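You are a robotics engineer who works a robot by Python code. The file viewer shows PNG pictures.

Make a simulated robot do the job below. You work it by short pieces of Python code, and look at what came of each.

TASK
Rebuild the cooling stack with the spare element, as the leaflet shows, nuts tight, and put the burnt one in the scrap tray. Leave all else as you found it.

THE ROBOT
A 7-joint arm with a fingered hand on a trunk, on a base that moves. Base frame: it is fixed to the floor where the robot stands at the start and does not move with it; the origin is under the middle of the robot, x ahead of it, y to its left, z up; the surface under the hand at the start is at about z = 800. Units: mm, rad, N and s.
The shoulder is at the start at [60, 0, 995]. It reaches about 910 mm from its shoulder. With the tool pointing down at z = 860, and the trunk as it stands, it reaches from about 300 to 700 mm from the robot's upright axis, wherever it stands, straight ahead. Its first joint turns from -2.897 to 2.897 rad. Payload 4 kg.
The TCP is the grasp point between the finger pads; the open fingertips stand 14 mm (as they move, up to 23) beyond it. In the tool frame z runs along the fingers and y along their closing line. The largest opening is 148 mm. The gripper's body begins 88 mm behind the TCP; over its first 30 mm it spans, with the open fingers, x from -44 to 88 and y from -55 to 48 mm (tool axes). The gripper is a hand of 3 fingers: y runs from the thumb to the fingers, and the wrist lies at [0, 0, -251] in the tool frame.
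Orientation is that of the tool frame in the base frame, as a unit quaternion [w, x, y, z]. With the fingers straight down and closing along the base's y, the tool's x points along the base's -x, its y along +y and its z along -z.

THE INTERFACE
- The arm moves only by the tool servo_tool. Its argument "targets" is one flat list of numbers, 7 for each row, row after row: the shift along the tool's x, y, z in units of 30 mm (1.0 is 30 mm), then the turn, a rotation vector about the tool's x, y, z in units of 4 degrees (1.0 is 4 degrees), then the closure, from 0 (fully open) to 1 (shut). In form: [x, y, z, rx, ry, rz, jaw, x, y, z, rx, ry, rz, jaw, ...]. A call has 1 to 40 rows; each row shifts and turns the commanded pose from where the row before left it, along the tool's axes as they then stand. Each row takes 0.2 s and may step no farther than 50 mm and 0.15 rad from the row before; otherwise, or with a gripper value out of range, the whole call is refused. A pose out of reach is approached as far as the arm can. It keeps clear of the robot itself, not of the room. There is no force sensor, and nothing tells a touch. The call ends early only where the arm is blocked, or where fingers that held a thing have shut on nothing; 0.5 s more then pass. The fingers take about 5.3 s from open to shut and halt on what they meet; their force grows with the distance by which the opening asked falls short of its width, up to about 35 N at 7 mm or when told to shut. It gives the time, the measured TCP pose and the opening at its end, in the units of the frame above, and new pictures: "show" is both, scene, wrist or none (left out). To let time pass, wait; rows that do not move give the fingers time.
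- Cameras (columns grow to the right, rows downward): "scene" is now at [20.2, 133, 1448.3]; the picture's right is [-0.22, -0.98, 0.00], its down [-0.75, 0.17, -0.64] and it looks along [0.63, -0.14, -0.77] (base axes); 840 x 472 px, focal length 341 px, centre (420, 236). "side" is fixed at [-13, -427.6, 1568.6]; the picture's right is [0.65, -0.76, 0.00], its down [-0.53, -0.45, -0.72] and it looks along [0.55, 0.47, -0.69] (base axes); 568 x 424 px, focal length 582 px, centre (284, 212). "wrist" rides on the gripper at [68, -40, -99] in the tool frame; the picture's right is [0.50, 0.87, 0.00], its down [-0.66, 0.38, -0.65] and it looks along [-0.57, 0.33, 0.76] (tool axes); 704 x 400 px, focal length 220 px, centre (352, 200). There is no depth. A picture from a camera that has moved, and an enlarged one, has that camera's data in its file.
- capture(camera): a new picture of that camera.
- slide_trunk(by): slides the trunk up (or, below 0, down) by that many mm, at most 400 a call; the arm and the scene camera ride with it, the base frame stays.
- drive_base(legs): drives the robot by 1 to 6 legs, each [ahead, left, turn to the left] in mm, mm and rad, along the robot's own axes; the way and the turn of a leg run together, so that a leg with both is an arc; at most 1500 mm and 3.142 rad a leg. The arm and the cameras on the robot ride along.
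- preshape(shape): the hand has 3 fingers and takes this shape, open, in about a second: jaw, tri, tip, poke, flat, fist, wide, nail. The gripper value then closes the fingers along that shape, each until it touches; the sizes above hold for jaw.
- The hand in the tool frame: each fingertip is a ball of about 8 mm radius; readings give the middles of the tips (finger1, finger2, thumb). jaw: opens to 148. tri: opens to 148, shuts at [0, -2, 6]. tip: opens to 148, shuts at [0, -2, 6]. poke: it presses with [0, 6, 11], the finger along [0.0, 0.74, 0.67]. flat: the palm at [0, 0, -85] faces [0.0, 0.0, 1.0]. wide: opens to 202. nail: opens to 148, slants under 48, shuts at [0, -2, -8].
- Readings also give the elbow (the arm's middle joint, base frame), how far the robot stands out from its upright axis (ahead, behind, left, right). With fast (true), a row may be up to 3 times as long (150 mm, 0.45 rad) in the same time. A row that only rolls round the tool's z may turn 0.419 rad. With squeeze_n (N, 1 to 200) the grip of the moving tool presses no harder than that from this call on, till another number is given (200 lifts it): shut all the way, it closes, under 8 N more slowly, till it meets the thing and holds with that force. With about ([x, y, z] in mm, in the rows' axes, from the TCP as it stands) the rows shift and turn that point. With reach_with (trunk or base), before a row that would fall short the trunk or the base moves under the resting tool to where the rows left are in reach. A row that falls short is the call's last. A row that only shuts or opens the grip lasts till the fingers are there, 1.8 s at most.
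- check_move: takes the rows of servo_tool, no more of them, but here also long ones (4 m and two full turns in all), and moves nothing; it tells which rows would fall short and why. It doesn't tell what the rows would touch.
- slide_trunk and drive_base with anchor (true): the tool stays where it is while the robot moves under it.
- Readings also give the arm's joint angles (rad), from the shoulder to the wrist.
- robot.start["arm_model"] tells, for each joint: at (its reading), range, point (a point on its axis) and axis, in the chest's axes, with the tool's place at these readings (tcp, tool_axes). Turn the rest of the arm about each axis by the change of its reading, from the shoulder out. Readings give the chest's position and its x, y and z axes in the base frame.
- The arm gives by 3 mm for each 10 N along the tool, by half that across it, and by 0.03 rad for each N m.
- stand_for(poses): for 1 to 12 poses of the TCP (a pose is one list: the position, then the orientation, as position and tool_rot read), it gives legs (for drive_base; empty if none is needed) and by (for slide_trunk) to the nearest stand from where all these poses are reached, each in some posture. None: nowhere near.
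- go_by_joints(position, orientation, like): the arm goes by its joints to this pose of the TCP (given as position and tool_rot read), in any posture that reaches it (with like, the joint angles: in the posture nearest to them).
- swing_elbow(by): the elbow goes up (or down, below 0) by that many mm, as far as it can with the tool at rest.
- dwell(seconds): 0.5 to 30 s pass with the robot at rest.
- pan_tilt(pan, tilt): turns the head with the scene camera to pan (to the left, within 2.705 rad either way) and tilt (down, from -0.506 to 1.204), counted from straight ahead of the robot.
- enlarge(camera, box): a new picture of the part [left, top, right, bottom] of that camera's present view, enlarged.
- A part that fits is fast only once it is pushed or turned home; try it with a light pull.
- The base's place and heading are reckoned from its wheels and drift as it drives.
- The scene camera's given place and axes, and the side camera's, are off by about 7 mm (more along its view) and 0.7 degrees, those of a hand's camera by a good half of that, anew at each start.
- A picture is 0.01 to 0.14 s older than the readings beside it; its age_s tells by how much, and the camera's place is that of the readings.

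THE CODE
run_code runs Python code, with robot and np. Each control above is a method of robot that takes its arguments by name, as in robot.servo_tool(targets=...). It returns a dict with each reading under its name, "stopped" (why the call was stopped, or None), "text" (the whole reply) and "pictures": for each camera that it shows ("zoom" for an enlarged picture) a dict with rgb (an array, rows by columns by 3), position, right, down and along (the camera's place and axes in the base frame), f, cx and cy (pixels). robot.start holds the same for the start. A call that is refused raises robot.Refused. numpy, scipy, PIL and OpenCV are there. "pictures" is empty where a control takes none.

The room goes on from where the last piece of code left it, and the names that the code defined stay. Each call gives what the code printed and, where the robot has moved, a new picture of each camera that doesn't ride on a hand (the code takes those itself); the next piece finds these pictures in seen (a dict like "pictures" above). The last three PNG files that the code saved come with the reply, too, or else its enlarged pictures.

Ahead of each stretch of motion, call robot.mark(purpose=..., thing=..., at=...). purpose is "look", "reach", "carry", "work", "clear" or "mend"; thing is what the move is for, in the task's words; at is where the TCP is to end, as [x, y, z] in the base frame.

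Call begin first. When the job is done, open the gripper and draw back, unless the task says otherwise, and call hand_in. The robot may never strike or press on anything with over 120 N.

Request:
begin()

```text
The code runs in /workdir/runs/start0.
time_s: 0.0
position: [401.2, 16.1, 1076.3]
tool_rot: [0.0, 0.0, 1.0, 0.0]
grip_width: 148.3
shape: jaw
fingertips: [[70.7, 42.3, 6.2], [-71.2, 40.7, 5.4], [-0.1, -82.2, 4.9]]
joint angles: [0.021, -0.061, 0.065, 1.763, 0.003, 1.44, -1.527]
elbow: [77.2, 3.3, 1332.8]
trunk travel left (down, up): [-430.0, 160.0]
robot x, y, heading: [0.0, 2.9, -0.001]
stands out: [483.0, 285.0, 323.0, 261.0]
chest position: [0.8, -0.5, 993.8]
chest axes: [[1.0, 0.0, 0.0], [0.0, 1.0, -0.0001], [0.0, 0.0001, 1.0]]
head pan, tilt: [-0.222, 0.874]
at 0 s; pictures: scene, side
```

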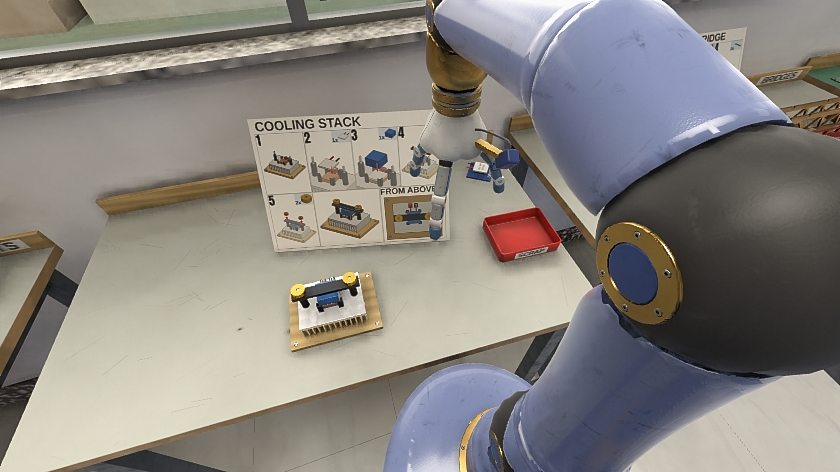

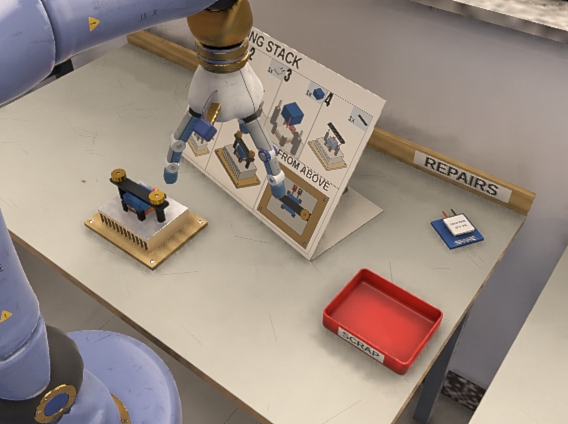

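```python
from PIL import Image
import cv2
def save(p,name,scale=1):
    im=Image.fromarray(p['rgb'] if isinstance(p,dict) else p)
    if scale!=1: im=im.resize((int(im.width*scale),int(im.height*scale)),Image.LANCZOS)
    im.save(name)
r=robot.enlarge(camera='scene',box=[240,105,460,255]); save(r['pictures']['zoom'],'a.png'); print(r['pictures']['zoom']['rgb'].shape)
r=robot.enlarge(camera='scene',box=[275,255,395,360]); save(r['pictures']['zoom'],'b.png')
r=robot.enlarge(camera='side',box=[75,155,215,275]); save(r['pictures']['zoom'],'c.png')
print(robot.start.keys()); print(robot.start['arm_model'])
```

```text
(472, 840, 3)
dict_keys(['stopped', 'text', 'time_s', 'position', 'tool_rot', 'grip_width', 'shape', 'fingertips', 'joint angles', 'elbow', 'trunk travel left (down, up)', 'robot x, y, heading', 'stands out', 'chest position', 'chest axes', 'head pan, tilt', 'pictures', 'arm_model'])
{'at': [0.02025, -0.06161, 0.06458, 1.76243, 0.00384, 1.44042, -1.52699], 'range': [[-2.86234, 2.86234], [-1.46608, 2.05949], [-2.56563, 2.56563], [0.03491, 2.56563], [-2.86234, 2.86234], [-2.00713, 2.00713], [-3.00197, 3.00197]], 'point': [[60.0, -0.1, -161.7], [60.0, -0.1, 0.2], [53.8, 0.1, 101.0], [75.7, 1.9, 338.4], [182.9, 6.8, 361.2], [400.8, 16.3, 332.6], [400.8, 16.3, 262.6]], 'axis': [[0.0, 0.0001, -1.0], [0.0203, 0.9998, 0.0001], [-0.0616, 0.0012, 0.9981], [-0.0442, 0.999, -0.0039], [0.9906, 0.0433, -0.1298], [-0.0437, 0.999, 0.0], [0.0001, 0.0, -1.0]], 'slides': [False, False, False, False, False, False, False], 'tcp': [400.8, 16.3, 81.9], 'tool_axes': [[-1.0, 0.0001, -0.0001], [0.0001, 1.0, 0.0], [0.0001, 0.0, -1.0]]}
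at 0 s; pictures: a.png, b.png, c.png
```

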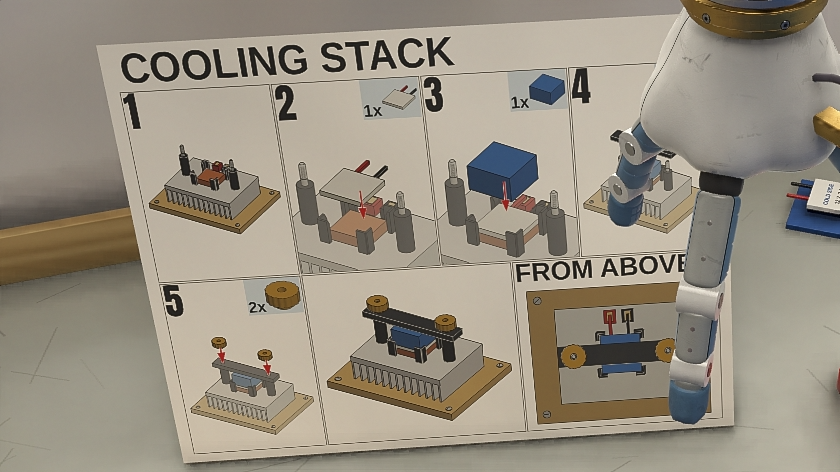

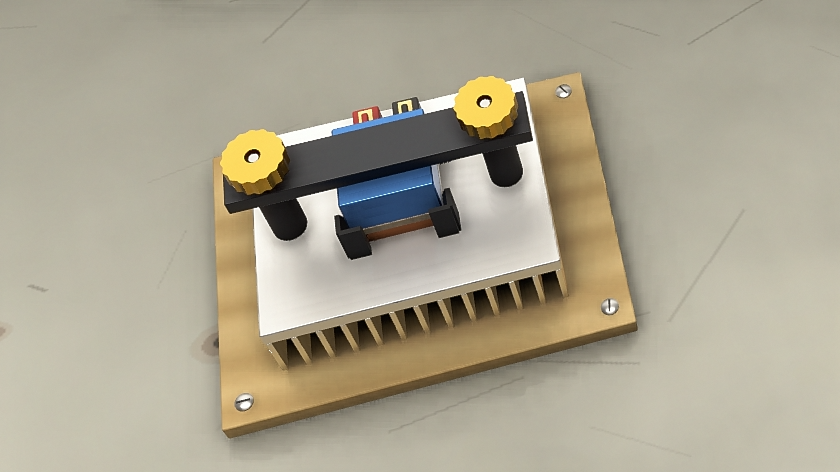

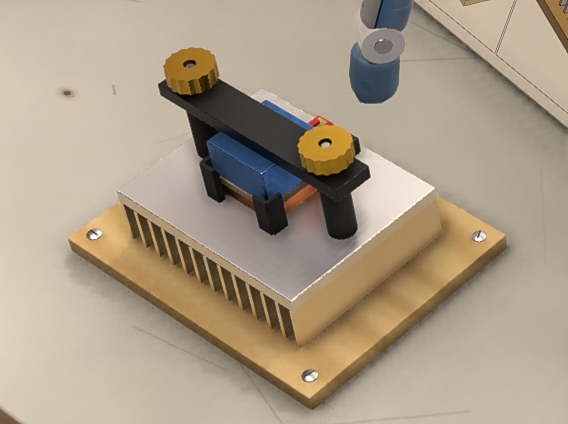

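```python
Z={}
def zoom(cam,box,name=None,scale=1):
    p=robot.enlarge(camera=cam,box=box)['pictures']['zoom']
    if name: save(p,name+'.png',scale); Z[name]=p
    return p
zoom('scene',[255,130,355,195],'a',1.6)
zoom('scene',[325,120,425,195],'b',1.6)
zoom('side',[250,70,390,250],'c',2.2)
```

```text
at 0 s; pictures: a.png, b.png, c.png
```

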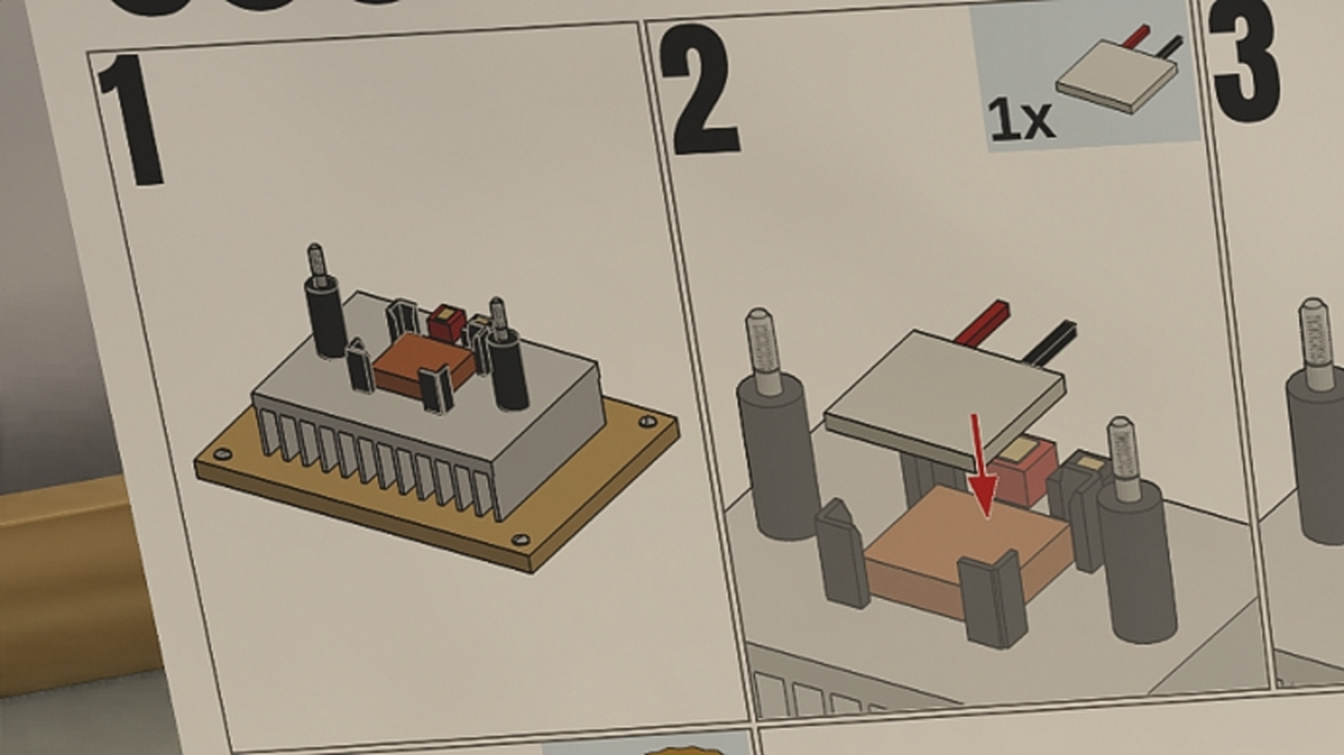

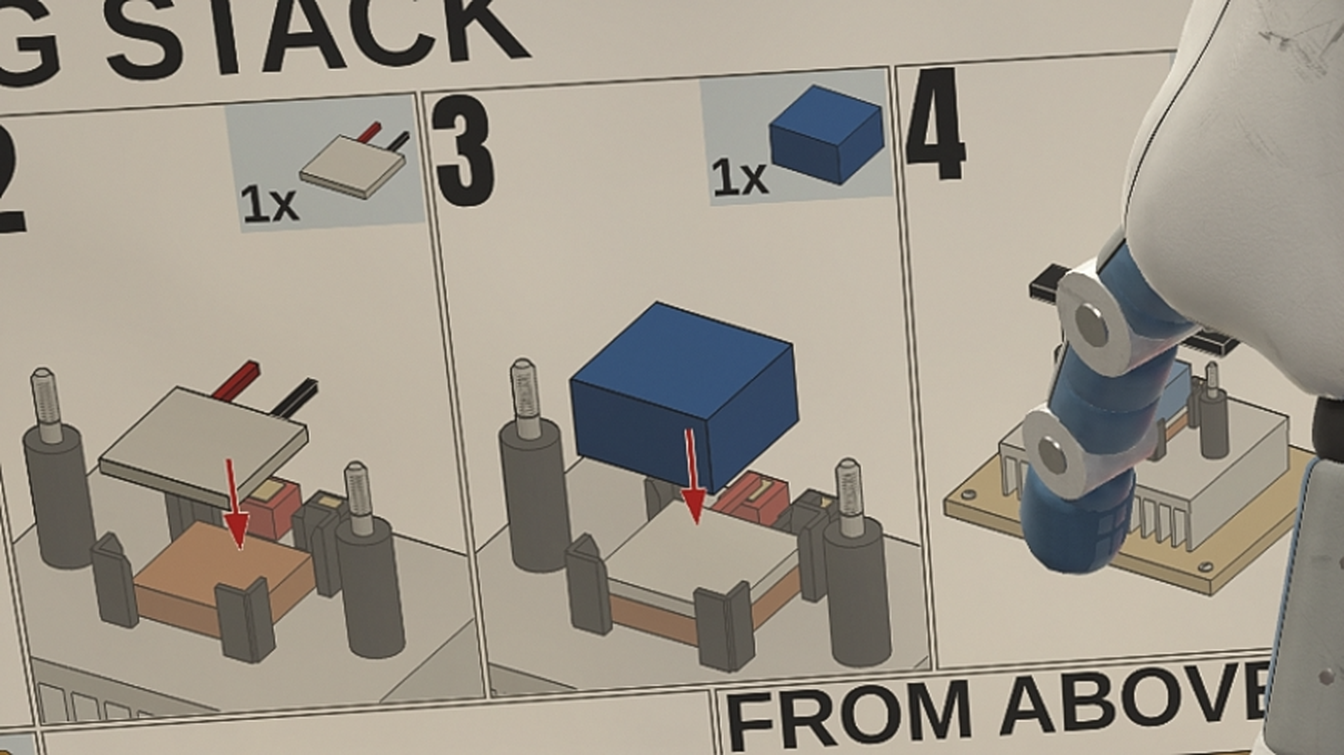

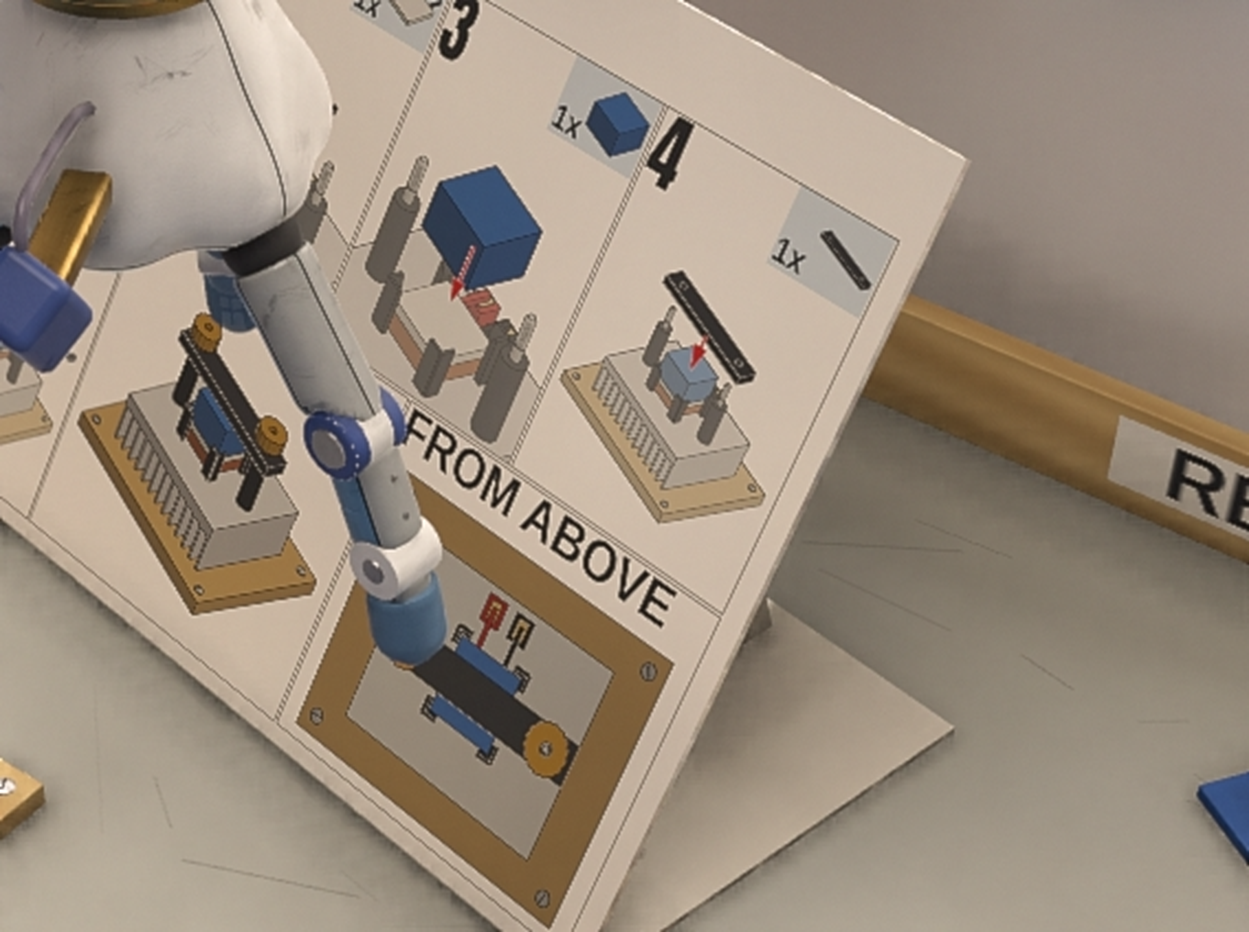

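```python
zoom('side',[420,195,500,255],'a',2)
zoom('scene',[370,180,460,250],'b',1.6)
p=robot.capture(camera='wrist')['pictures']['wrist']; save(p,'c.png',2); W0=p
print({k:v for k,v in p.items() if k!='rgb'})
```

```text
{'position': array([ 332. ,  -24.5, 1175.5]), 'right': array([-0.5007,  0.8657, -0.0016]), 'down': array([0.6537, 0.3792, 0.6549]), 'along': array([ 0.5675,  0.3268, -0.7557]), 'f': 219.6, 'cx': 352.0, 'cy': 200.0, 'age_s': 0.039}
at 0 s; pictures: a.png, b.png, c.png
```

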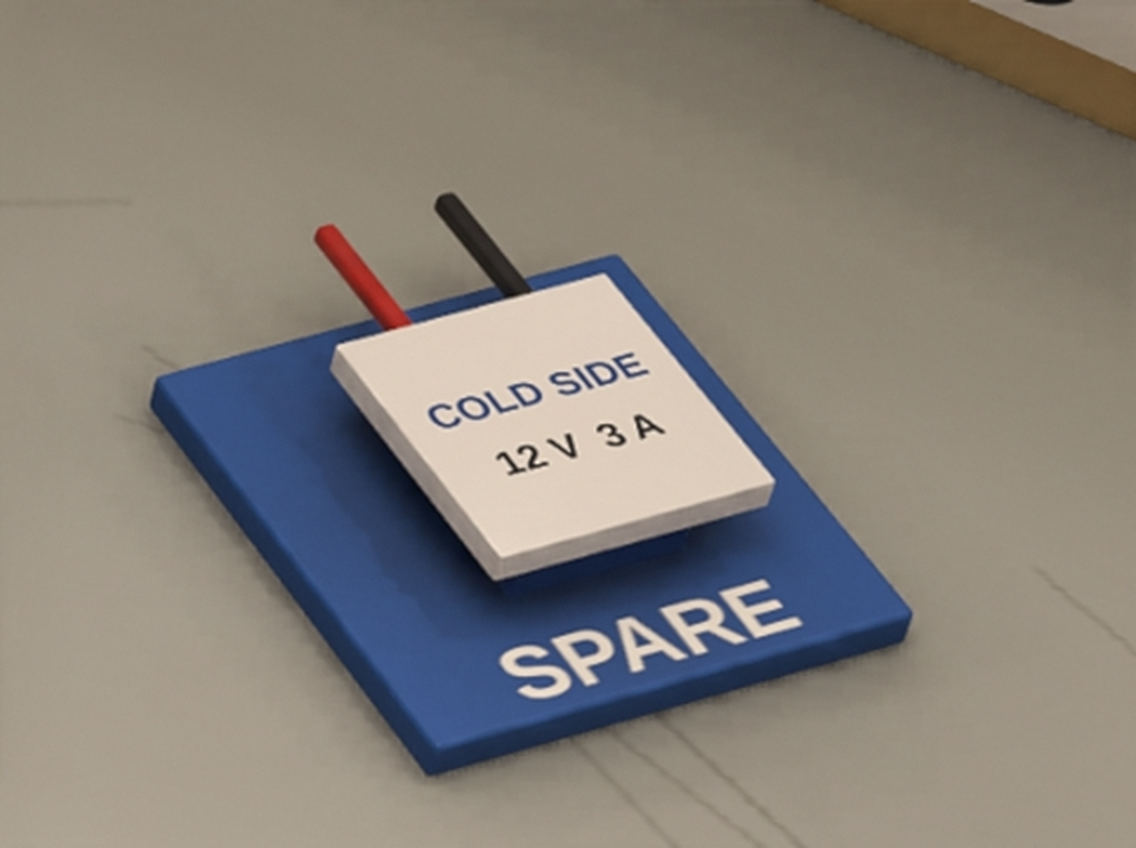

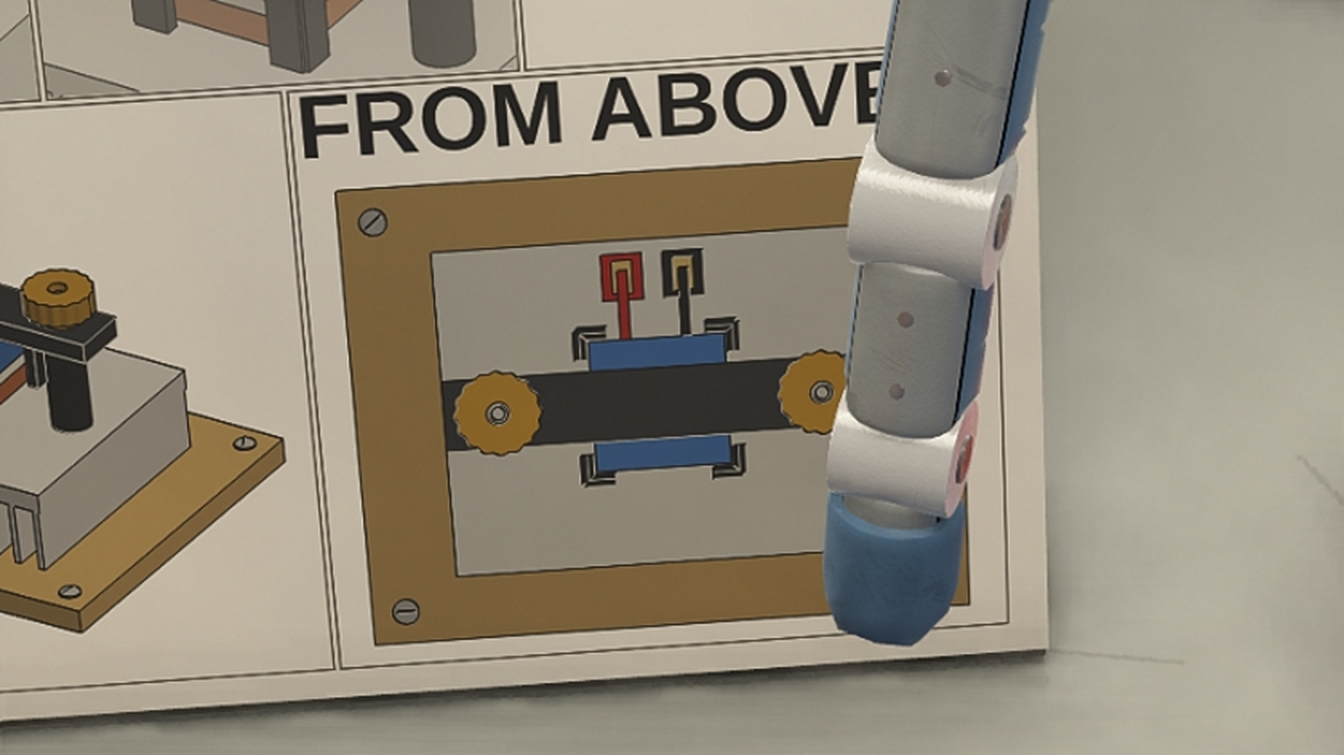

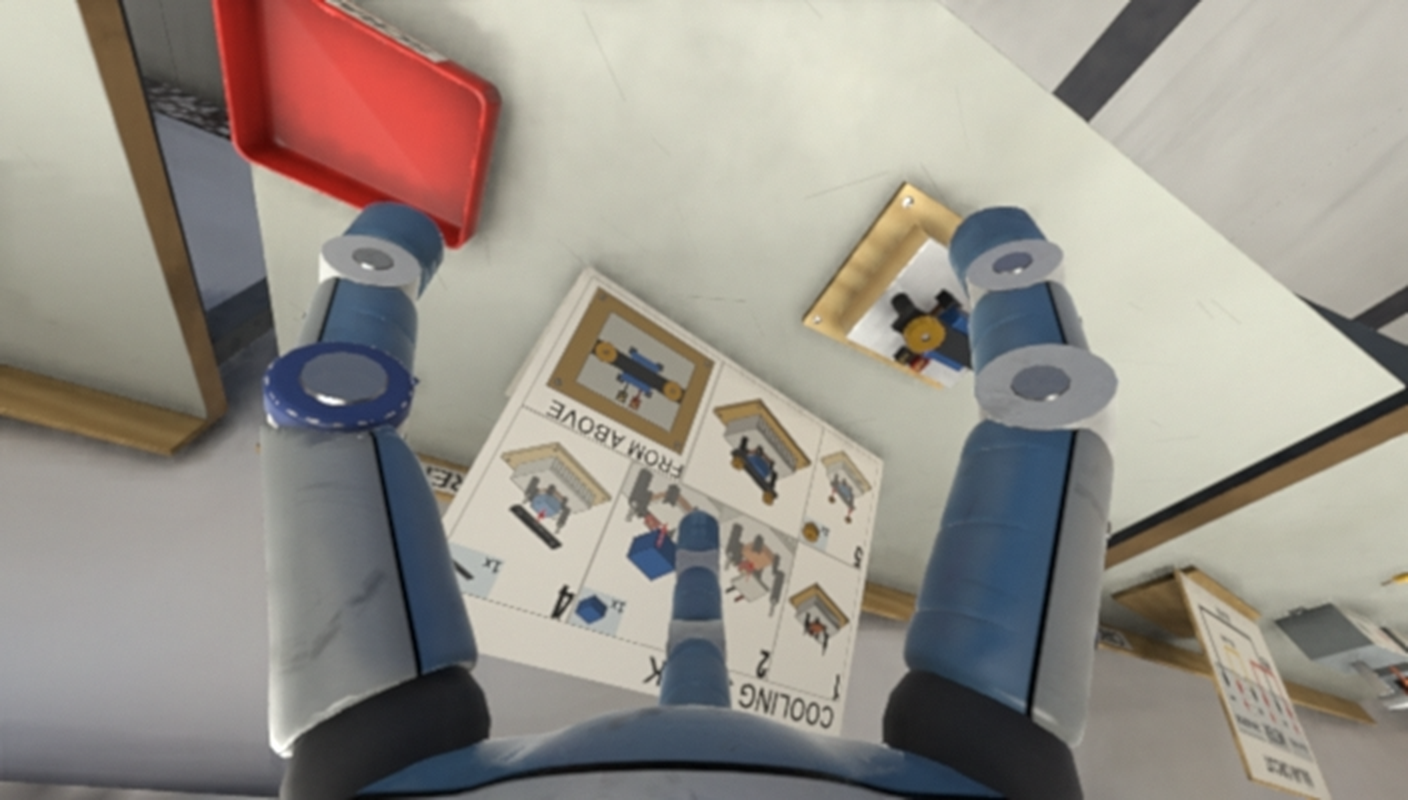

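```python
def ray(p,u,v):
    d=p['along']+p['right']*(u-p['cx'])/p['f']+p['down']*(v-p['cy'])/p['f']
    return np.array(p['position'],float),d/np.linalg.norm(d)
def onz(p,u,v,z):
    o,d=ray(p,u,v); return o+d*(z-o[2])/d[2]
def proj(p,X):
    d=np.array(X,float)-p['position']; w=d@p['along']
    return np.stack([p['cx']+p['f']*(d@p['right'])/w,p['cy']+p['f']*(d@p['down'])/w],-1)
def tri(*obs):
    A=np.zeros((3,3));b=np.zeros(3);rs=[]
    for p,u,v in obs:
        o,d=ray(p,u,v);M=np.eye(3)-np.outer(d,d);A+=M;b+=M@o;rs.append((o,M))
    X=np.linalg.solve(A,b)
    return X,[float(np.linalg.norm(M@(X-o))) for o,M in rs]
np.set_printoptions(precision=3,suppress=True)
S1=zoom('scene',[280,262,392,356],'s1',2)
D1=zoom('side',[80,162,212,274],'d1',2.5)
W1=zoom('wrist',[390,80,510,200],'w1',2)
for p in (S1,D1,W1): print({k:v for k,v in p.items() if k!='rgb'})
```

```text
{'position': array([  20.2,  133. , 1448.3]), 'right': array([-0.219, -0.976,  0.   ]), 'down': array([-0.749,  0.168, -0.641]), 'along': array([ 0.626, -0.141, -0.767]), 'f': 1711.2, 'cx': 841.8, 'cy': -130.6, 'age_s': 0.026}
{'position': array([ -13. , -427.6, 1568.6]), 'right': array([ 0.651, -0.759,  0.   ]), 'down': array([-0.526, -0.451, -0.721]), 'along': array([ 0.547,  0.469, -0.693]), 'f': 2205.0, 'cx': 806.4, 'cy': 189.3, 'age_s': 0.036}
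{'position': array([ 332. ,  -24.5, 1175.5]), 'right': array([-0.501,  0.866, -0.002]), 'down': array([0.654, 0.379, 0.655]), 'along': array([ 0.568,  0.327, -0.756]), 'f': 732.1, 'cx': 25.3, 'cy': 400.0, 'age_s': 0.039}
at 0 s; pictures: s1.png, d1.png, w1.png
```

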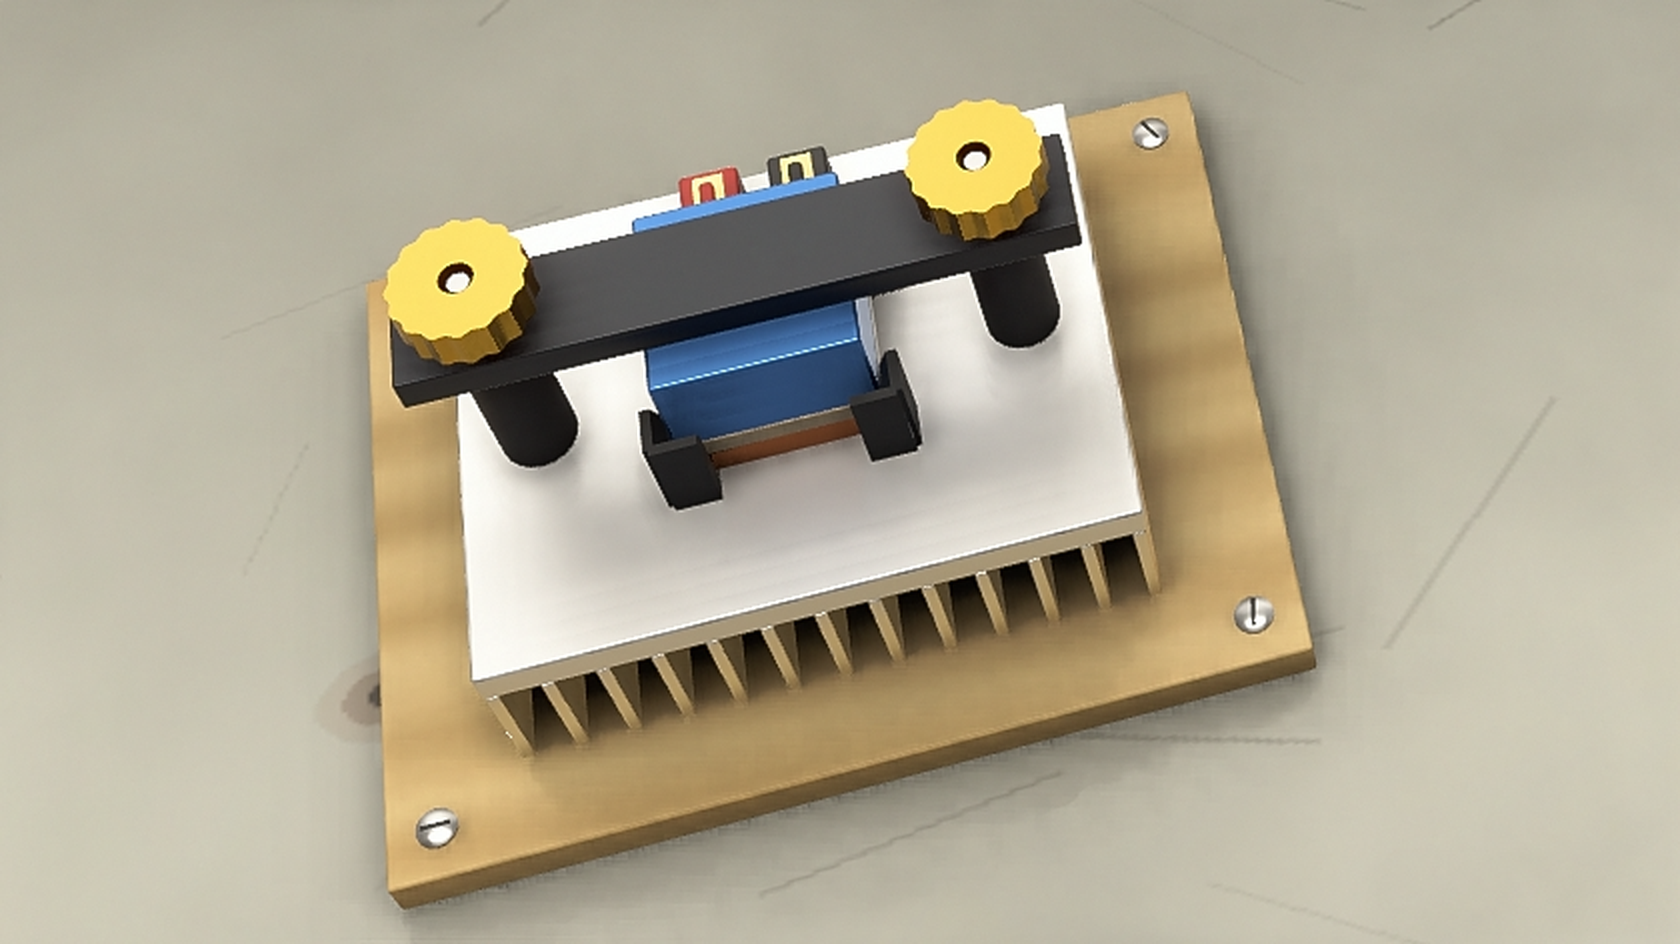

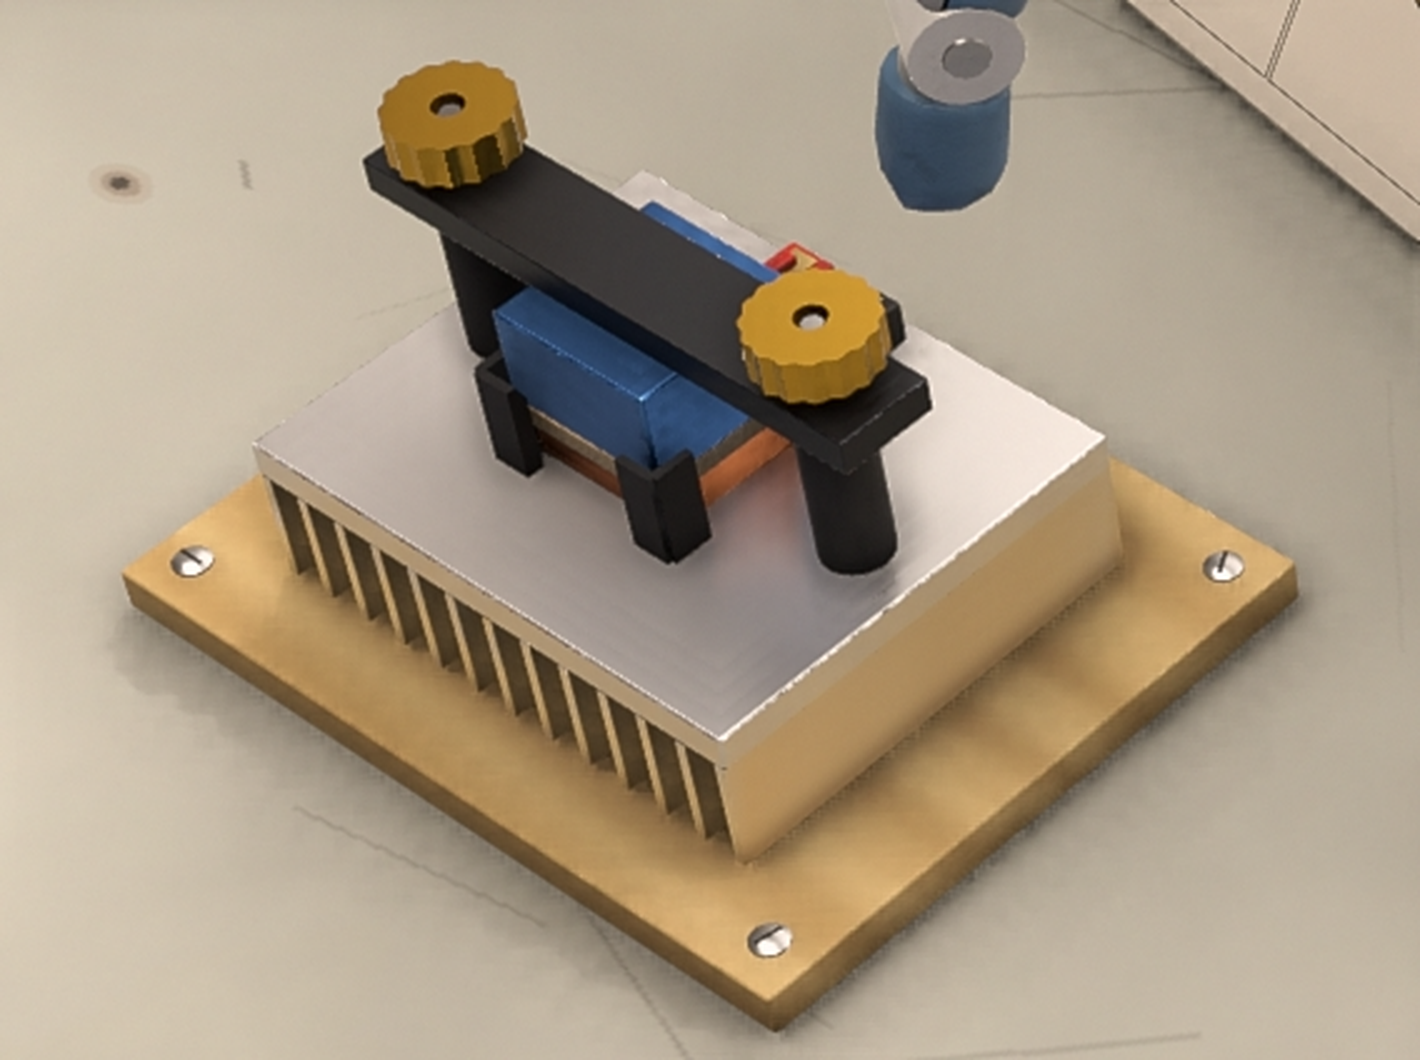

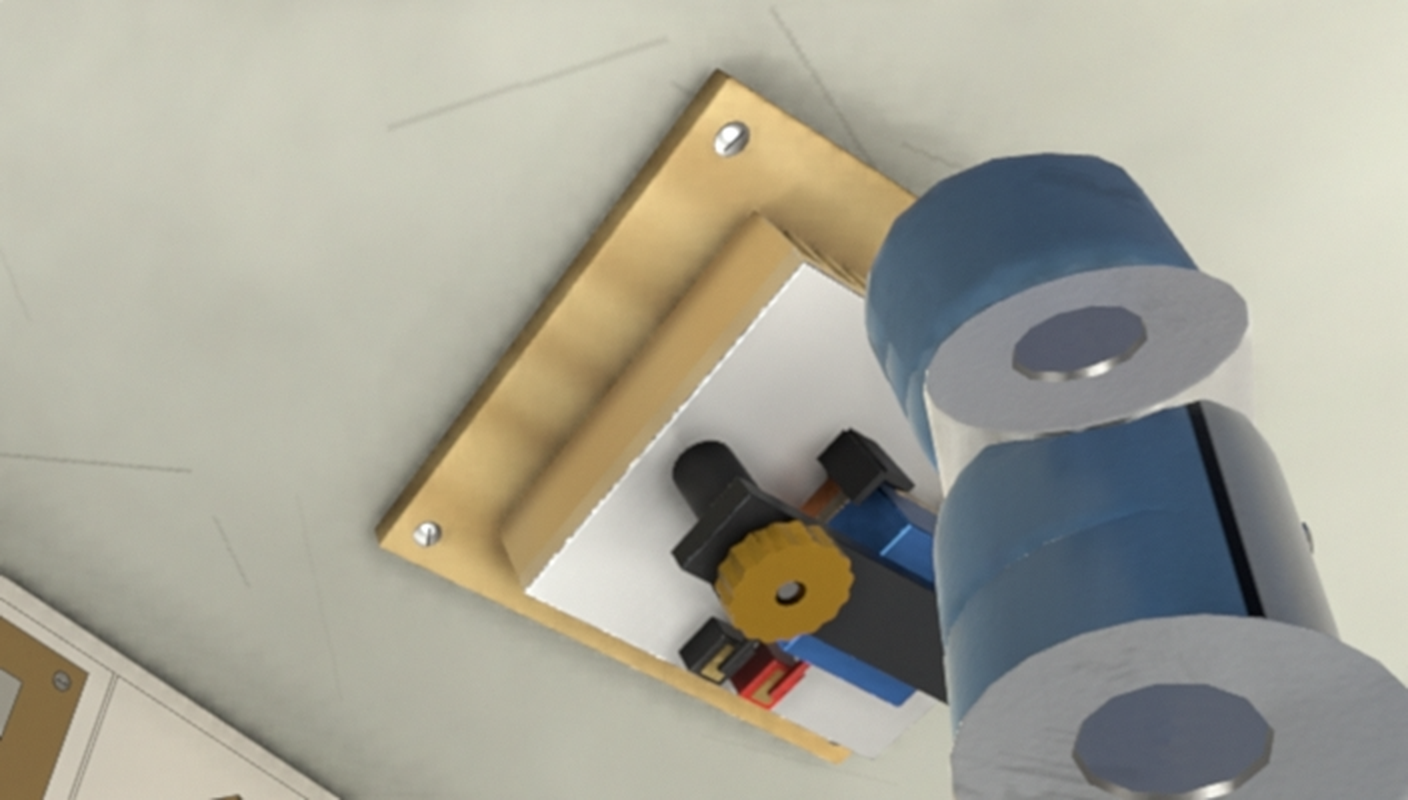

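```python
OBS=[] # (point name, cam, pic, u, v)
def add(cam,p,s,d):
    for k,(u,v) in d.items(): OBS.append((k,cam,{a:b for a,b in p.items() if a!='rgb'},u/s,v/s))
add('scene',S1,2,dict(nutL=(455.5,278),nutR=(973.5,157),scFL=(436.5,827),scFR=(1253.5,613),scBR=(1150,132),hsFL=(472,682),hsFR=(1141,511),hsBR=(1062,104),bFL=(388,890),bFR=(1313,647),bBR=(1187,93),blkFL=(652,389),blkFR=(857,340),barFL=(394,387),barFR=(1078,223),barBR=(1059,135)))
add('side',D1,2.5,dict(nutL=(448,105),nutR=(811,317),scFL=(192,560),scFR=(769,939),scBR=(1223,565),hsFL=(254,443),hsFR=(721,740),hsBR=(1105,437),hsBL=(645,171),bFL=(123,574),bFR=(771,1003),bBR=(1295,565),blkFL=(496,314),blkFR=(643,397),barFL=(364,160),barFR=(841,445),barBR=(928,380)))
add('wrist',W1,2,dict(nutR=(790,592),scFR=(731,139),scBR=(427,534),hsFR=(805,264),hsBR=(526,593),bFR=(729,76),bBR=(382,544)))
def triall():
    P={}
    for k in dict.fromkeys(o[0] for o in OBS):
        ob=[(o[2],o[3],o[4]) for o in OBS if o[0]==k]
        if len(ob)>1:
            X,e=tri(*ob);P[k]=X;print(k,X.round(1),np.round(e,1))
    return P
P=triall()
S2=zoom('scene',[440,140,530,200],'s2',2)
D2=zoom('side',[410,190,505,265],'d2',2.5)
S3=zoom('scene',[470,195,575,275],'s3',1.5)
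```

```text
nutL [373.3 273.8 933.4] [4.3 4.3]
nutR [390.6 188.1 921.3] [8.2 5.8 7.7]
scFL [313.3 299.2 848.9] [4. 4.]
scFR [335.7 155.7 831.1] [10.2  5.4  9.5]
scBR [446.6 158.6 838.9] [9.1 3.6 8. ]
hsFL [324.8 285.1 878.8] [4.2 4.2]
hsFR [345.  172.1 863.2] [9.9 5.4 9.1]
hsBR [436.3 174.  869.4] [8.9 4.1 7.9]
bFL [304.  308.1 846.8] [3.8 3.8]
bFR [326.9 145.7 829.4] [10.3  4.9  9.4]
bBR [455.3 149.6 838.5] [9.3 2.8 7.8]
blkFL [356.6 245.5 911.9] [4. 4.]
blkFR [359.7 209.6 910.9] [4.5 4.5]
barFL [362.  287.7 920.2] [4.3 4.3]
barFR [370.4 167.8 917.9] [4.1 4.1]
barBR [391.1 169.3 917.2] [4.4 4.4]
at 0 s; pictures: s2.png, d2.png, s3.png
```

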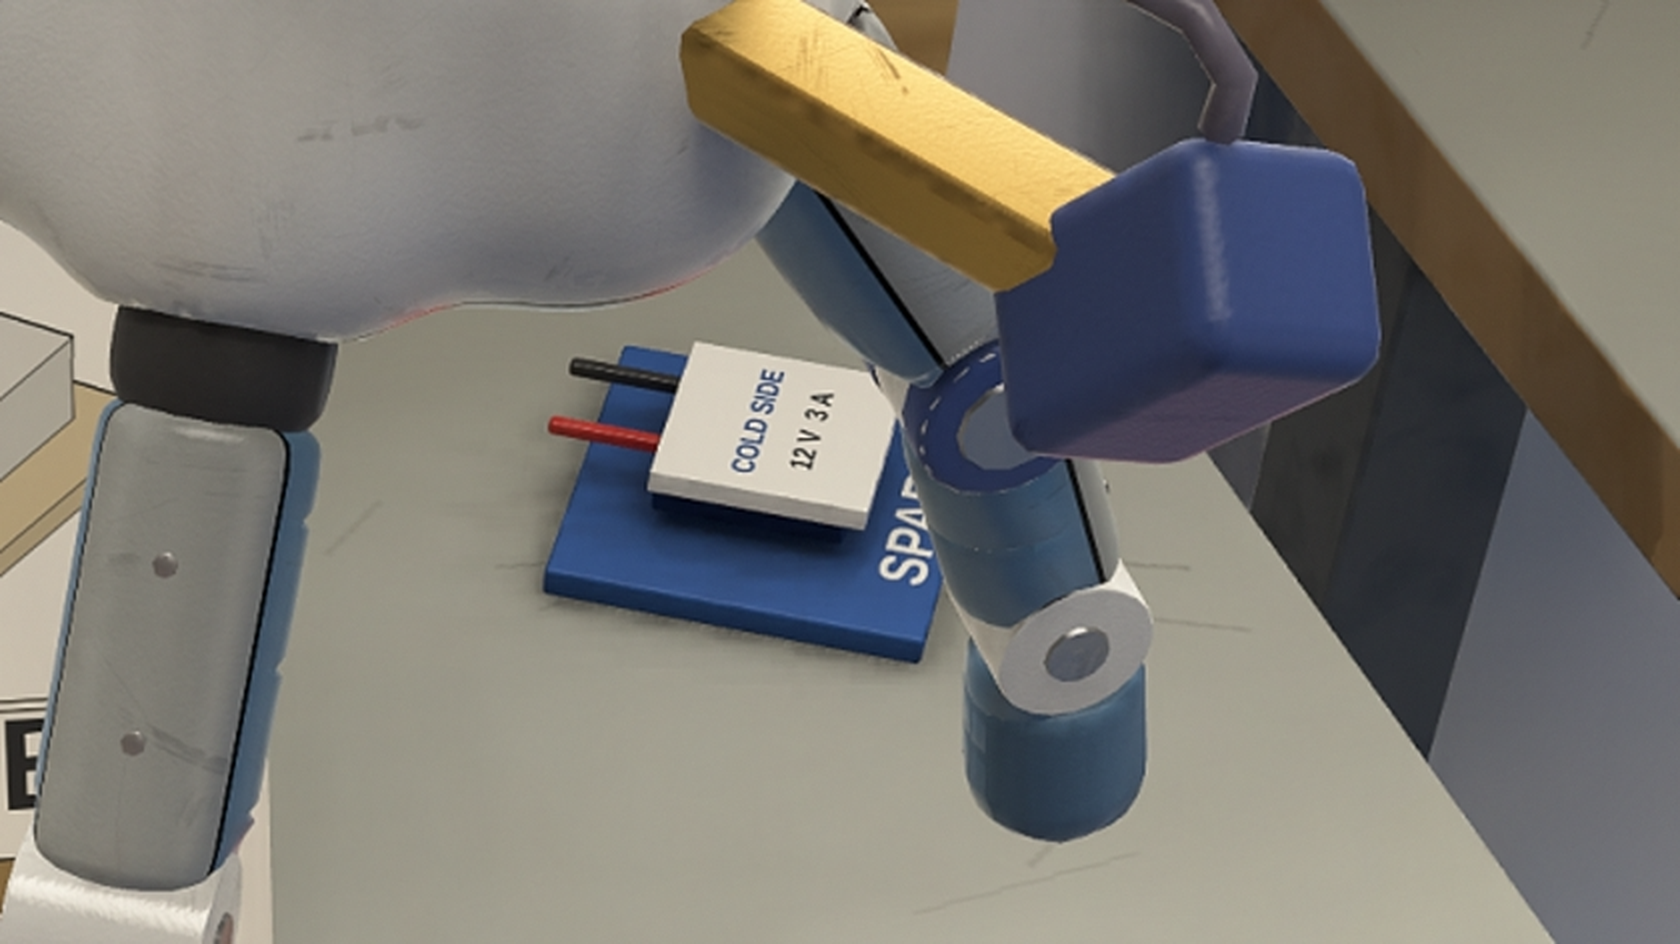

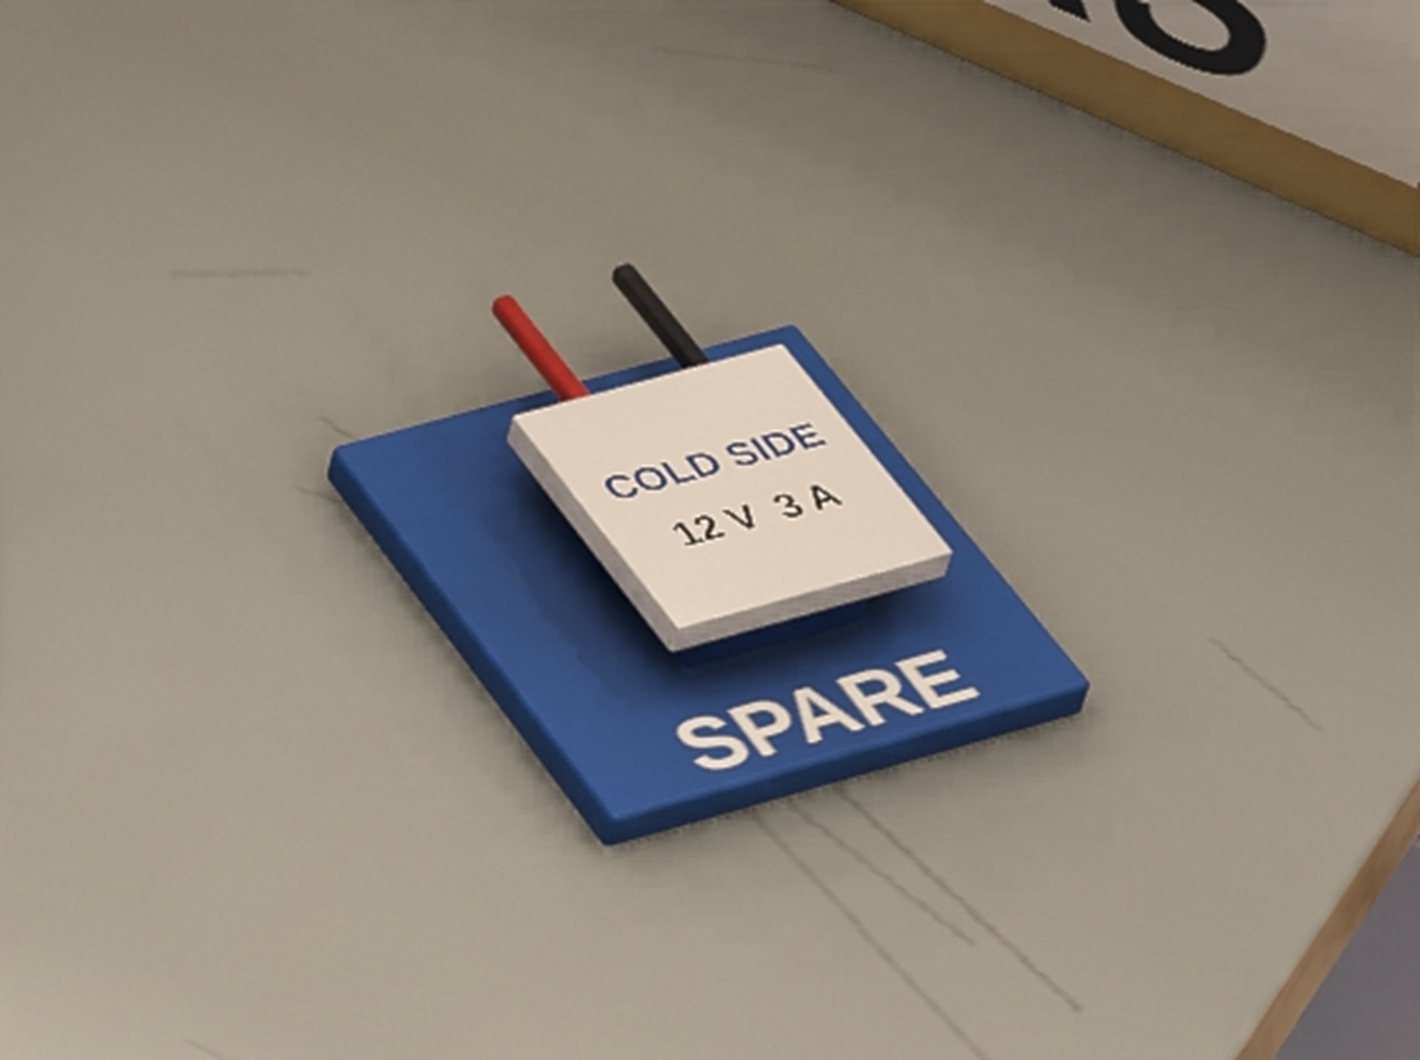

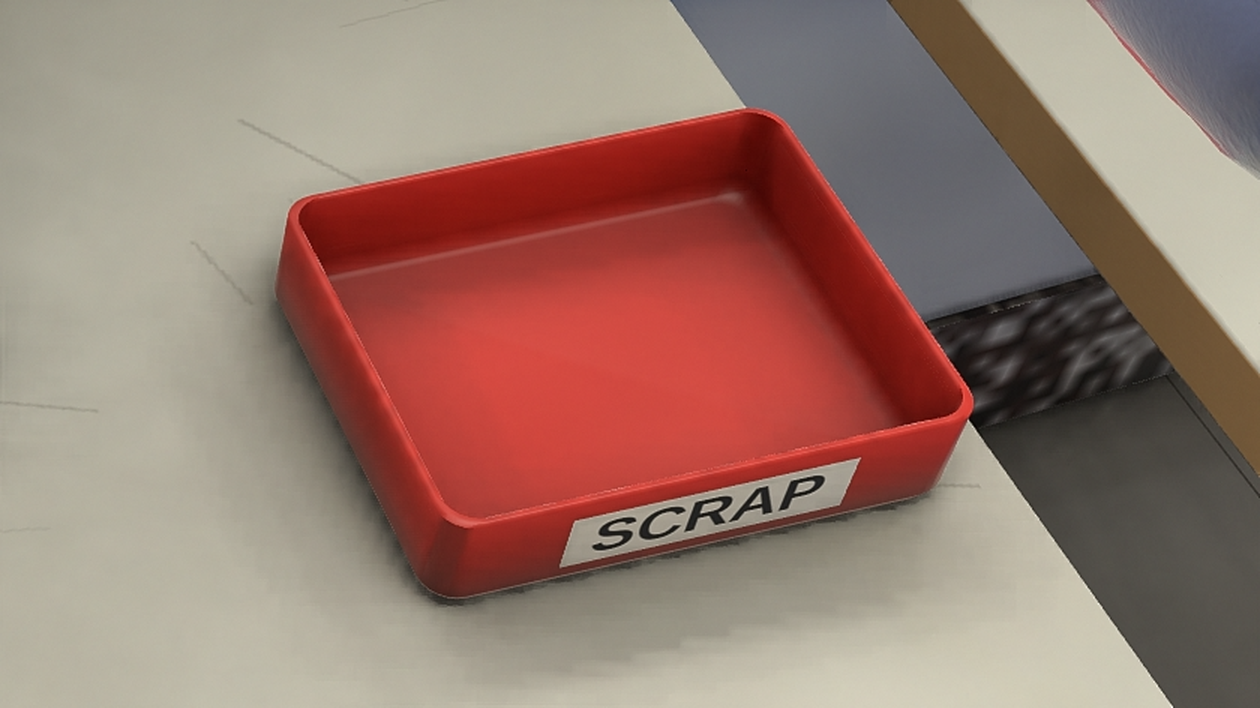

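```python
add('scene',S2,2,dict(eRL=(649,473),eBL=(695,342),eRF=(867,513),leadR=(550,425),leadB=(571,366),hRL=(546,572),hRF=(922,645),hBL=(623,347)))
add('side',D2,2.5,dict(eRL=(513,417),eBL=(783,344),eRF=(677,628),eBF=(951,551),leadR=(501,304),leadB=(621,272),hRL=(333,450),hRF=(609,822),hBL=(793,325)))
add('scene',S3,1.5,dict(labTL=(575,521),labTR=(860,458),labBL=(560,568),labBR=(841,505)))
S4=zoom('scene',[240,105,460,255],'s4',2)
D4=zoom('side',[160,20,420,270],'d4',2.5)
W4=zoom('wrist',[200,120,460,380],'w4',2.4)
```

```text
at 0 s; pictures: s4.png, d4.png, w4.png
```

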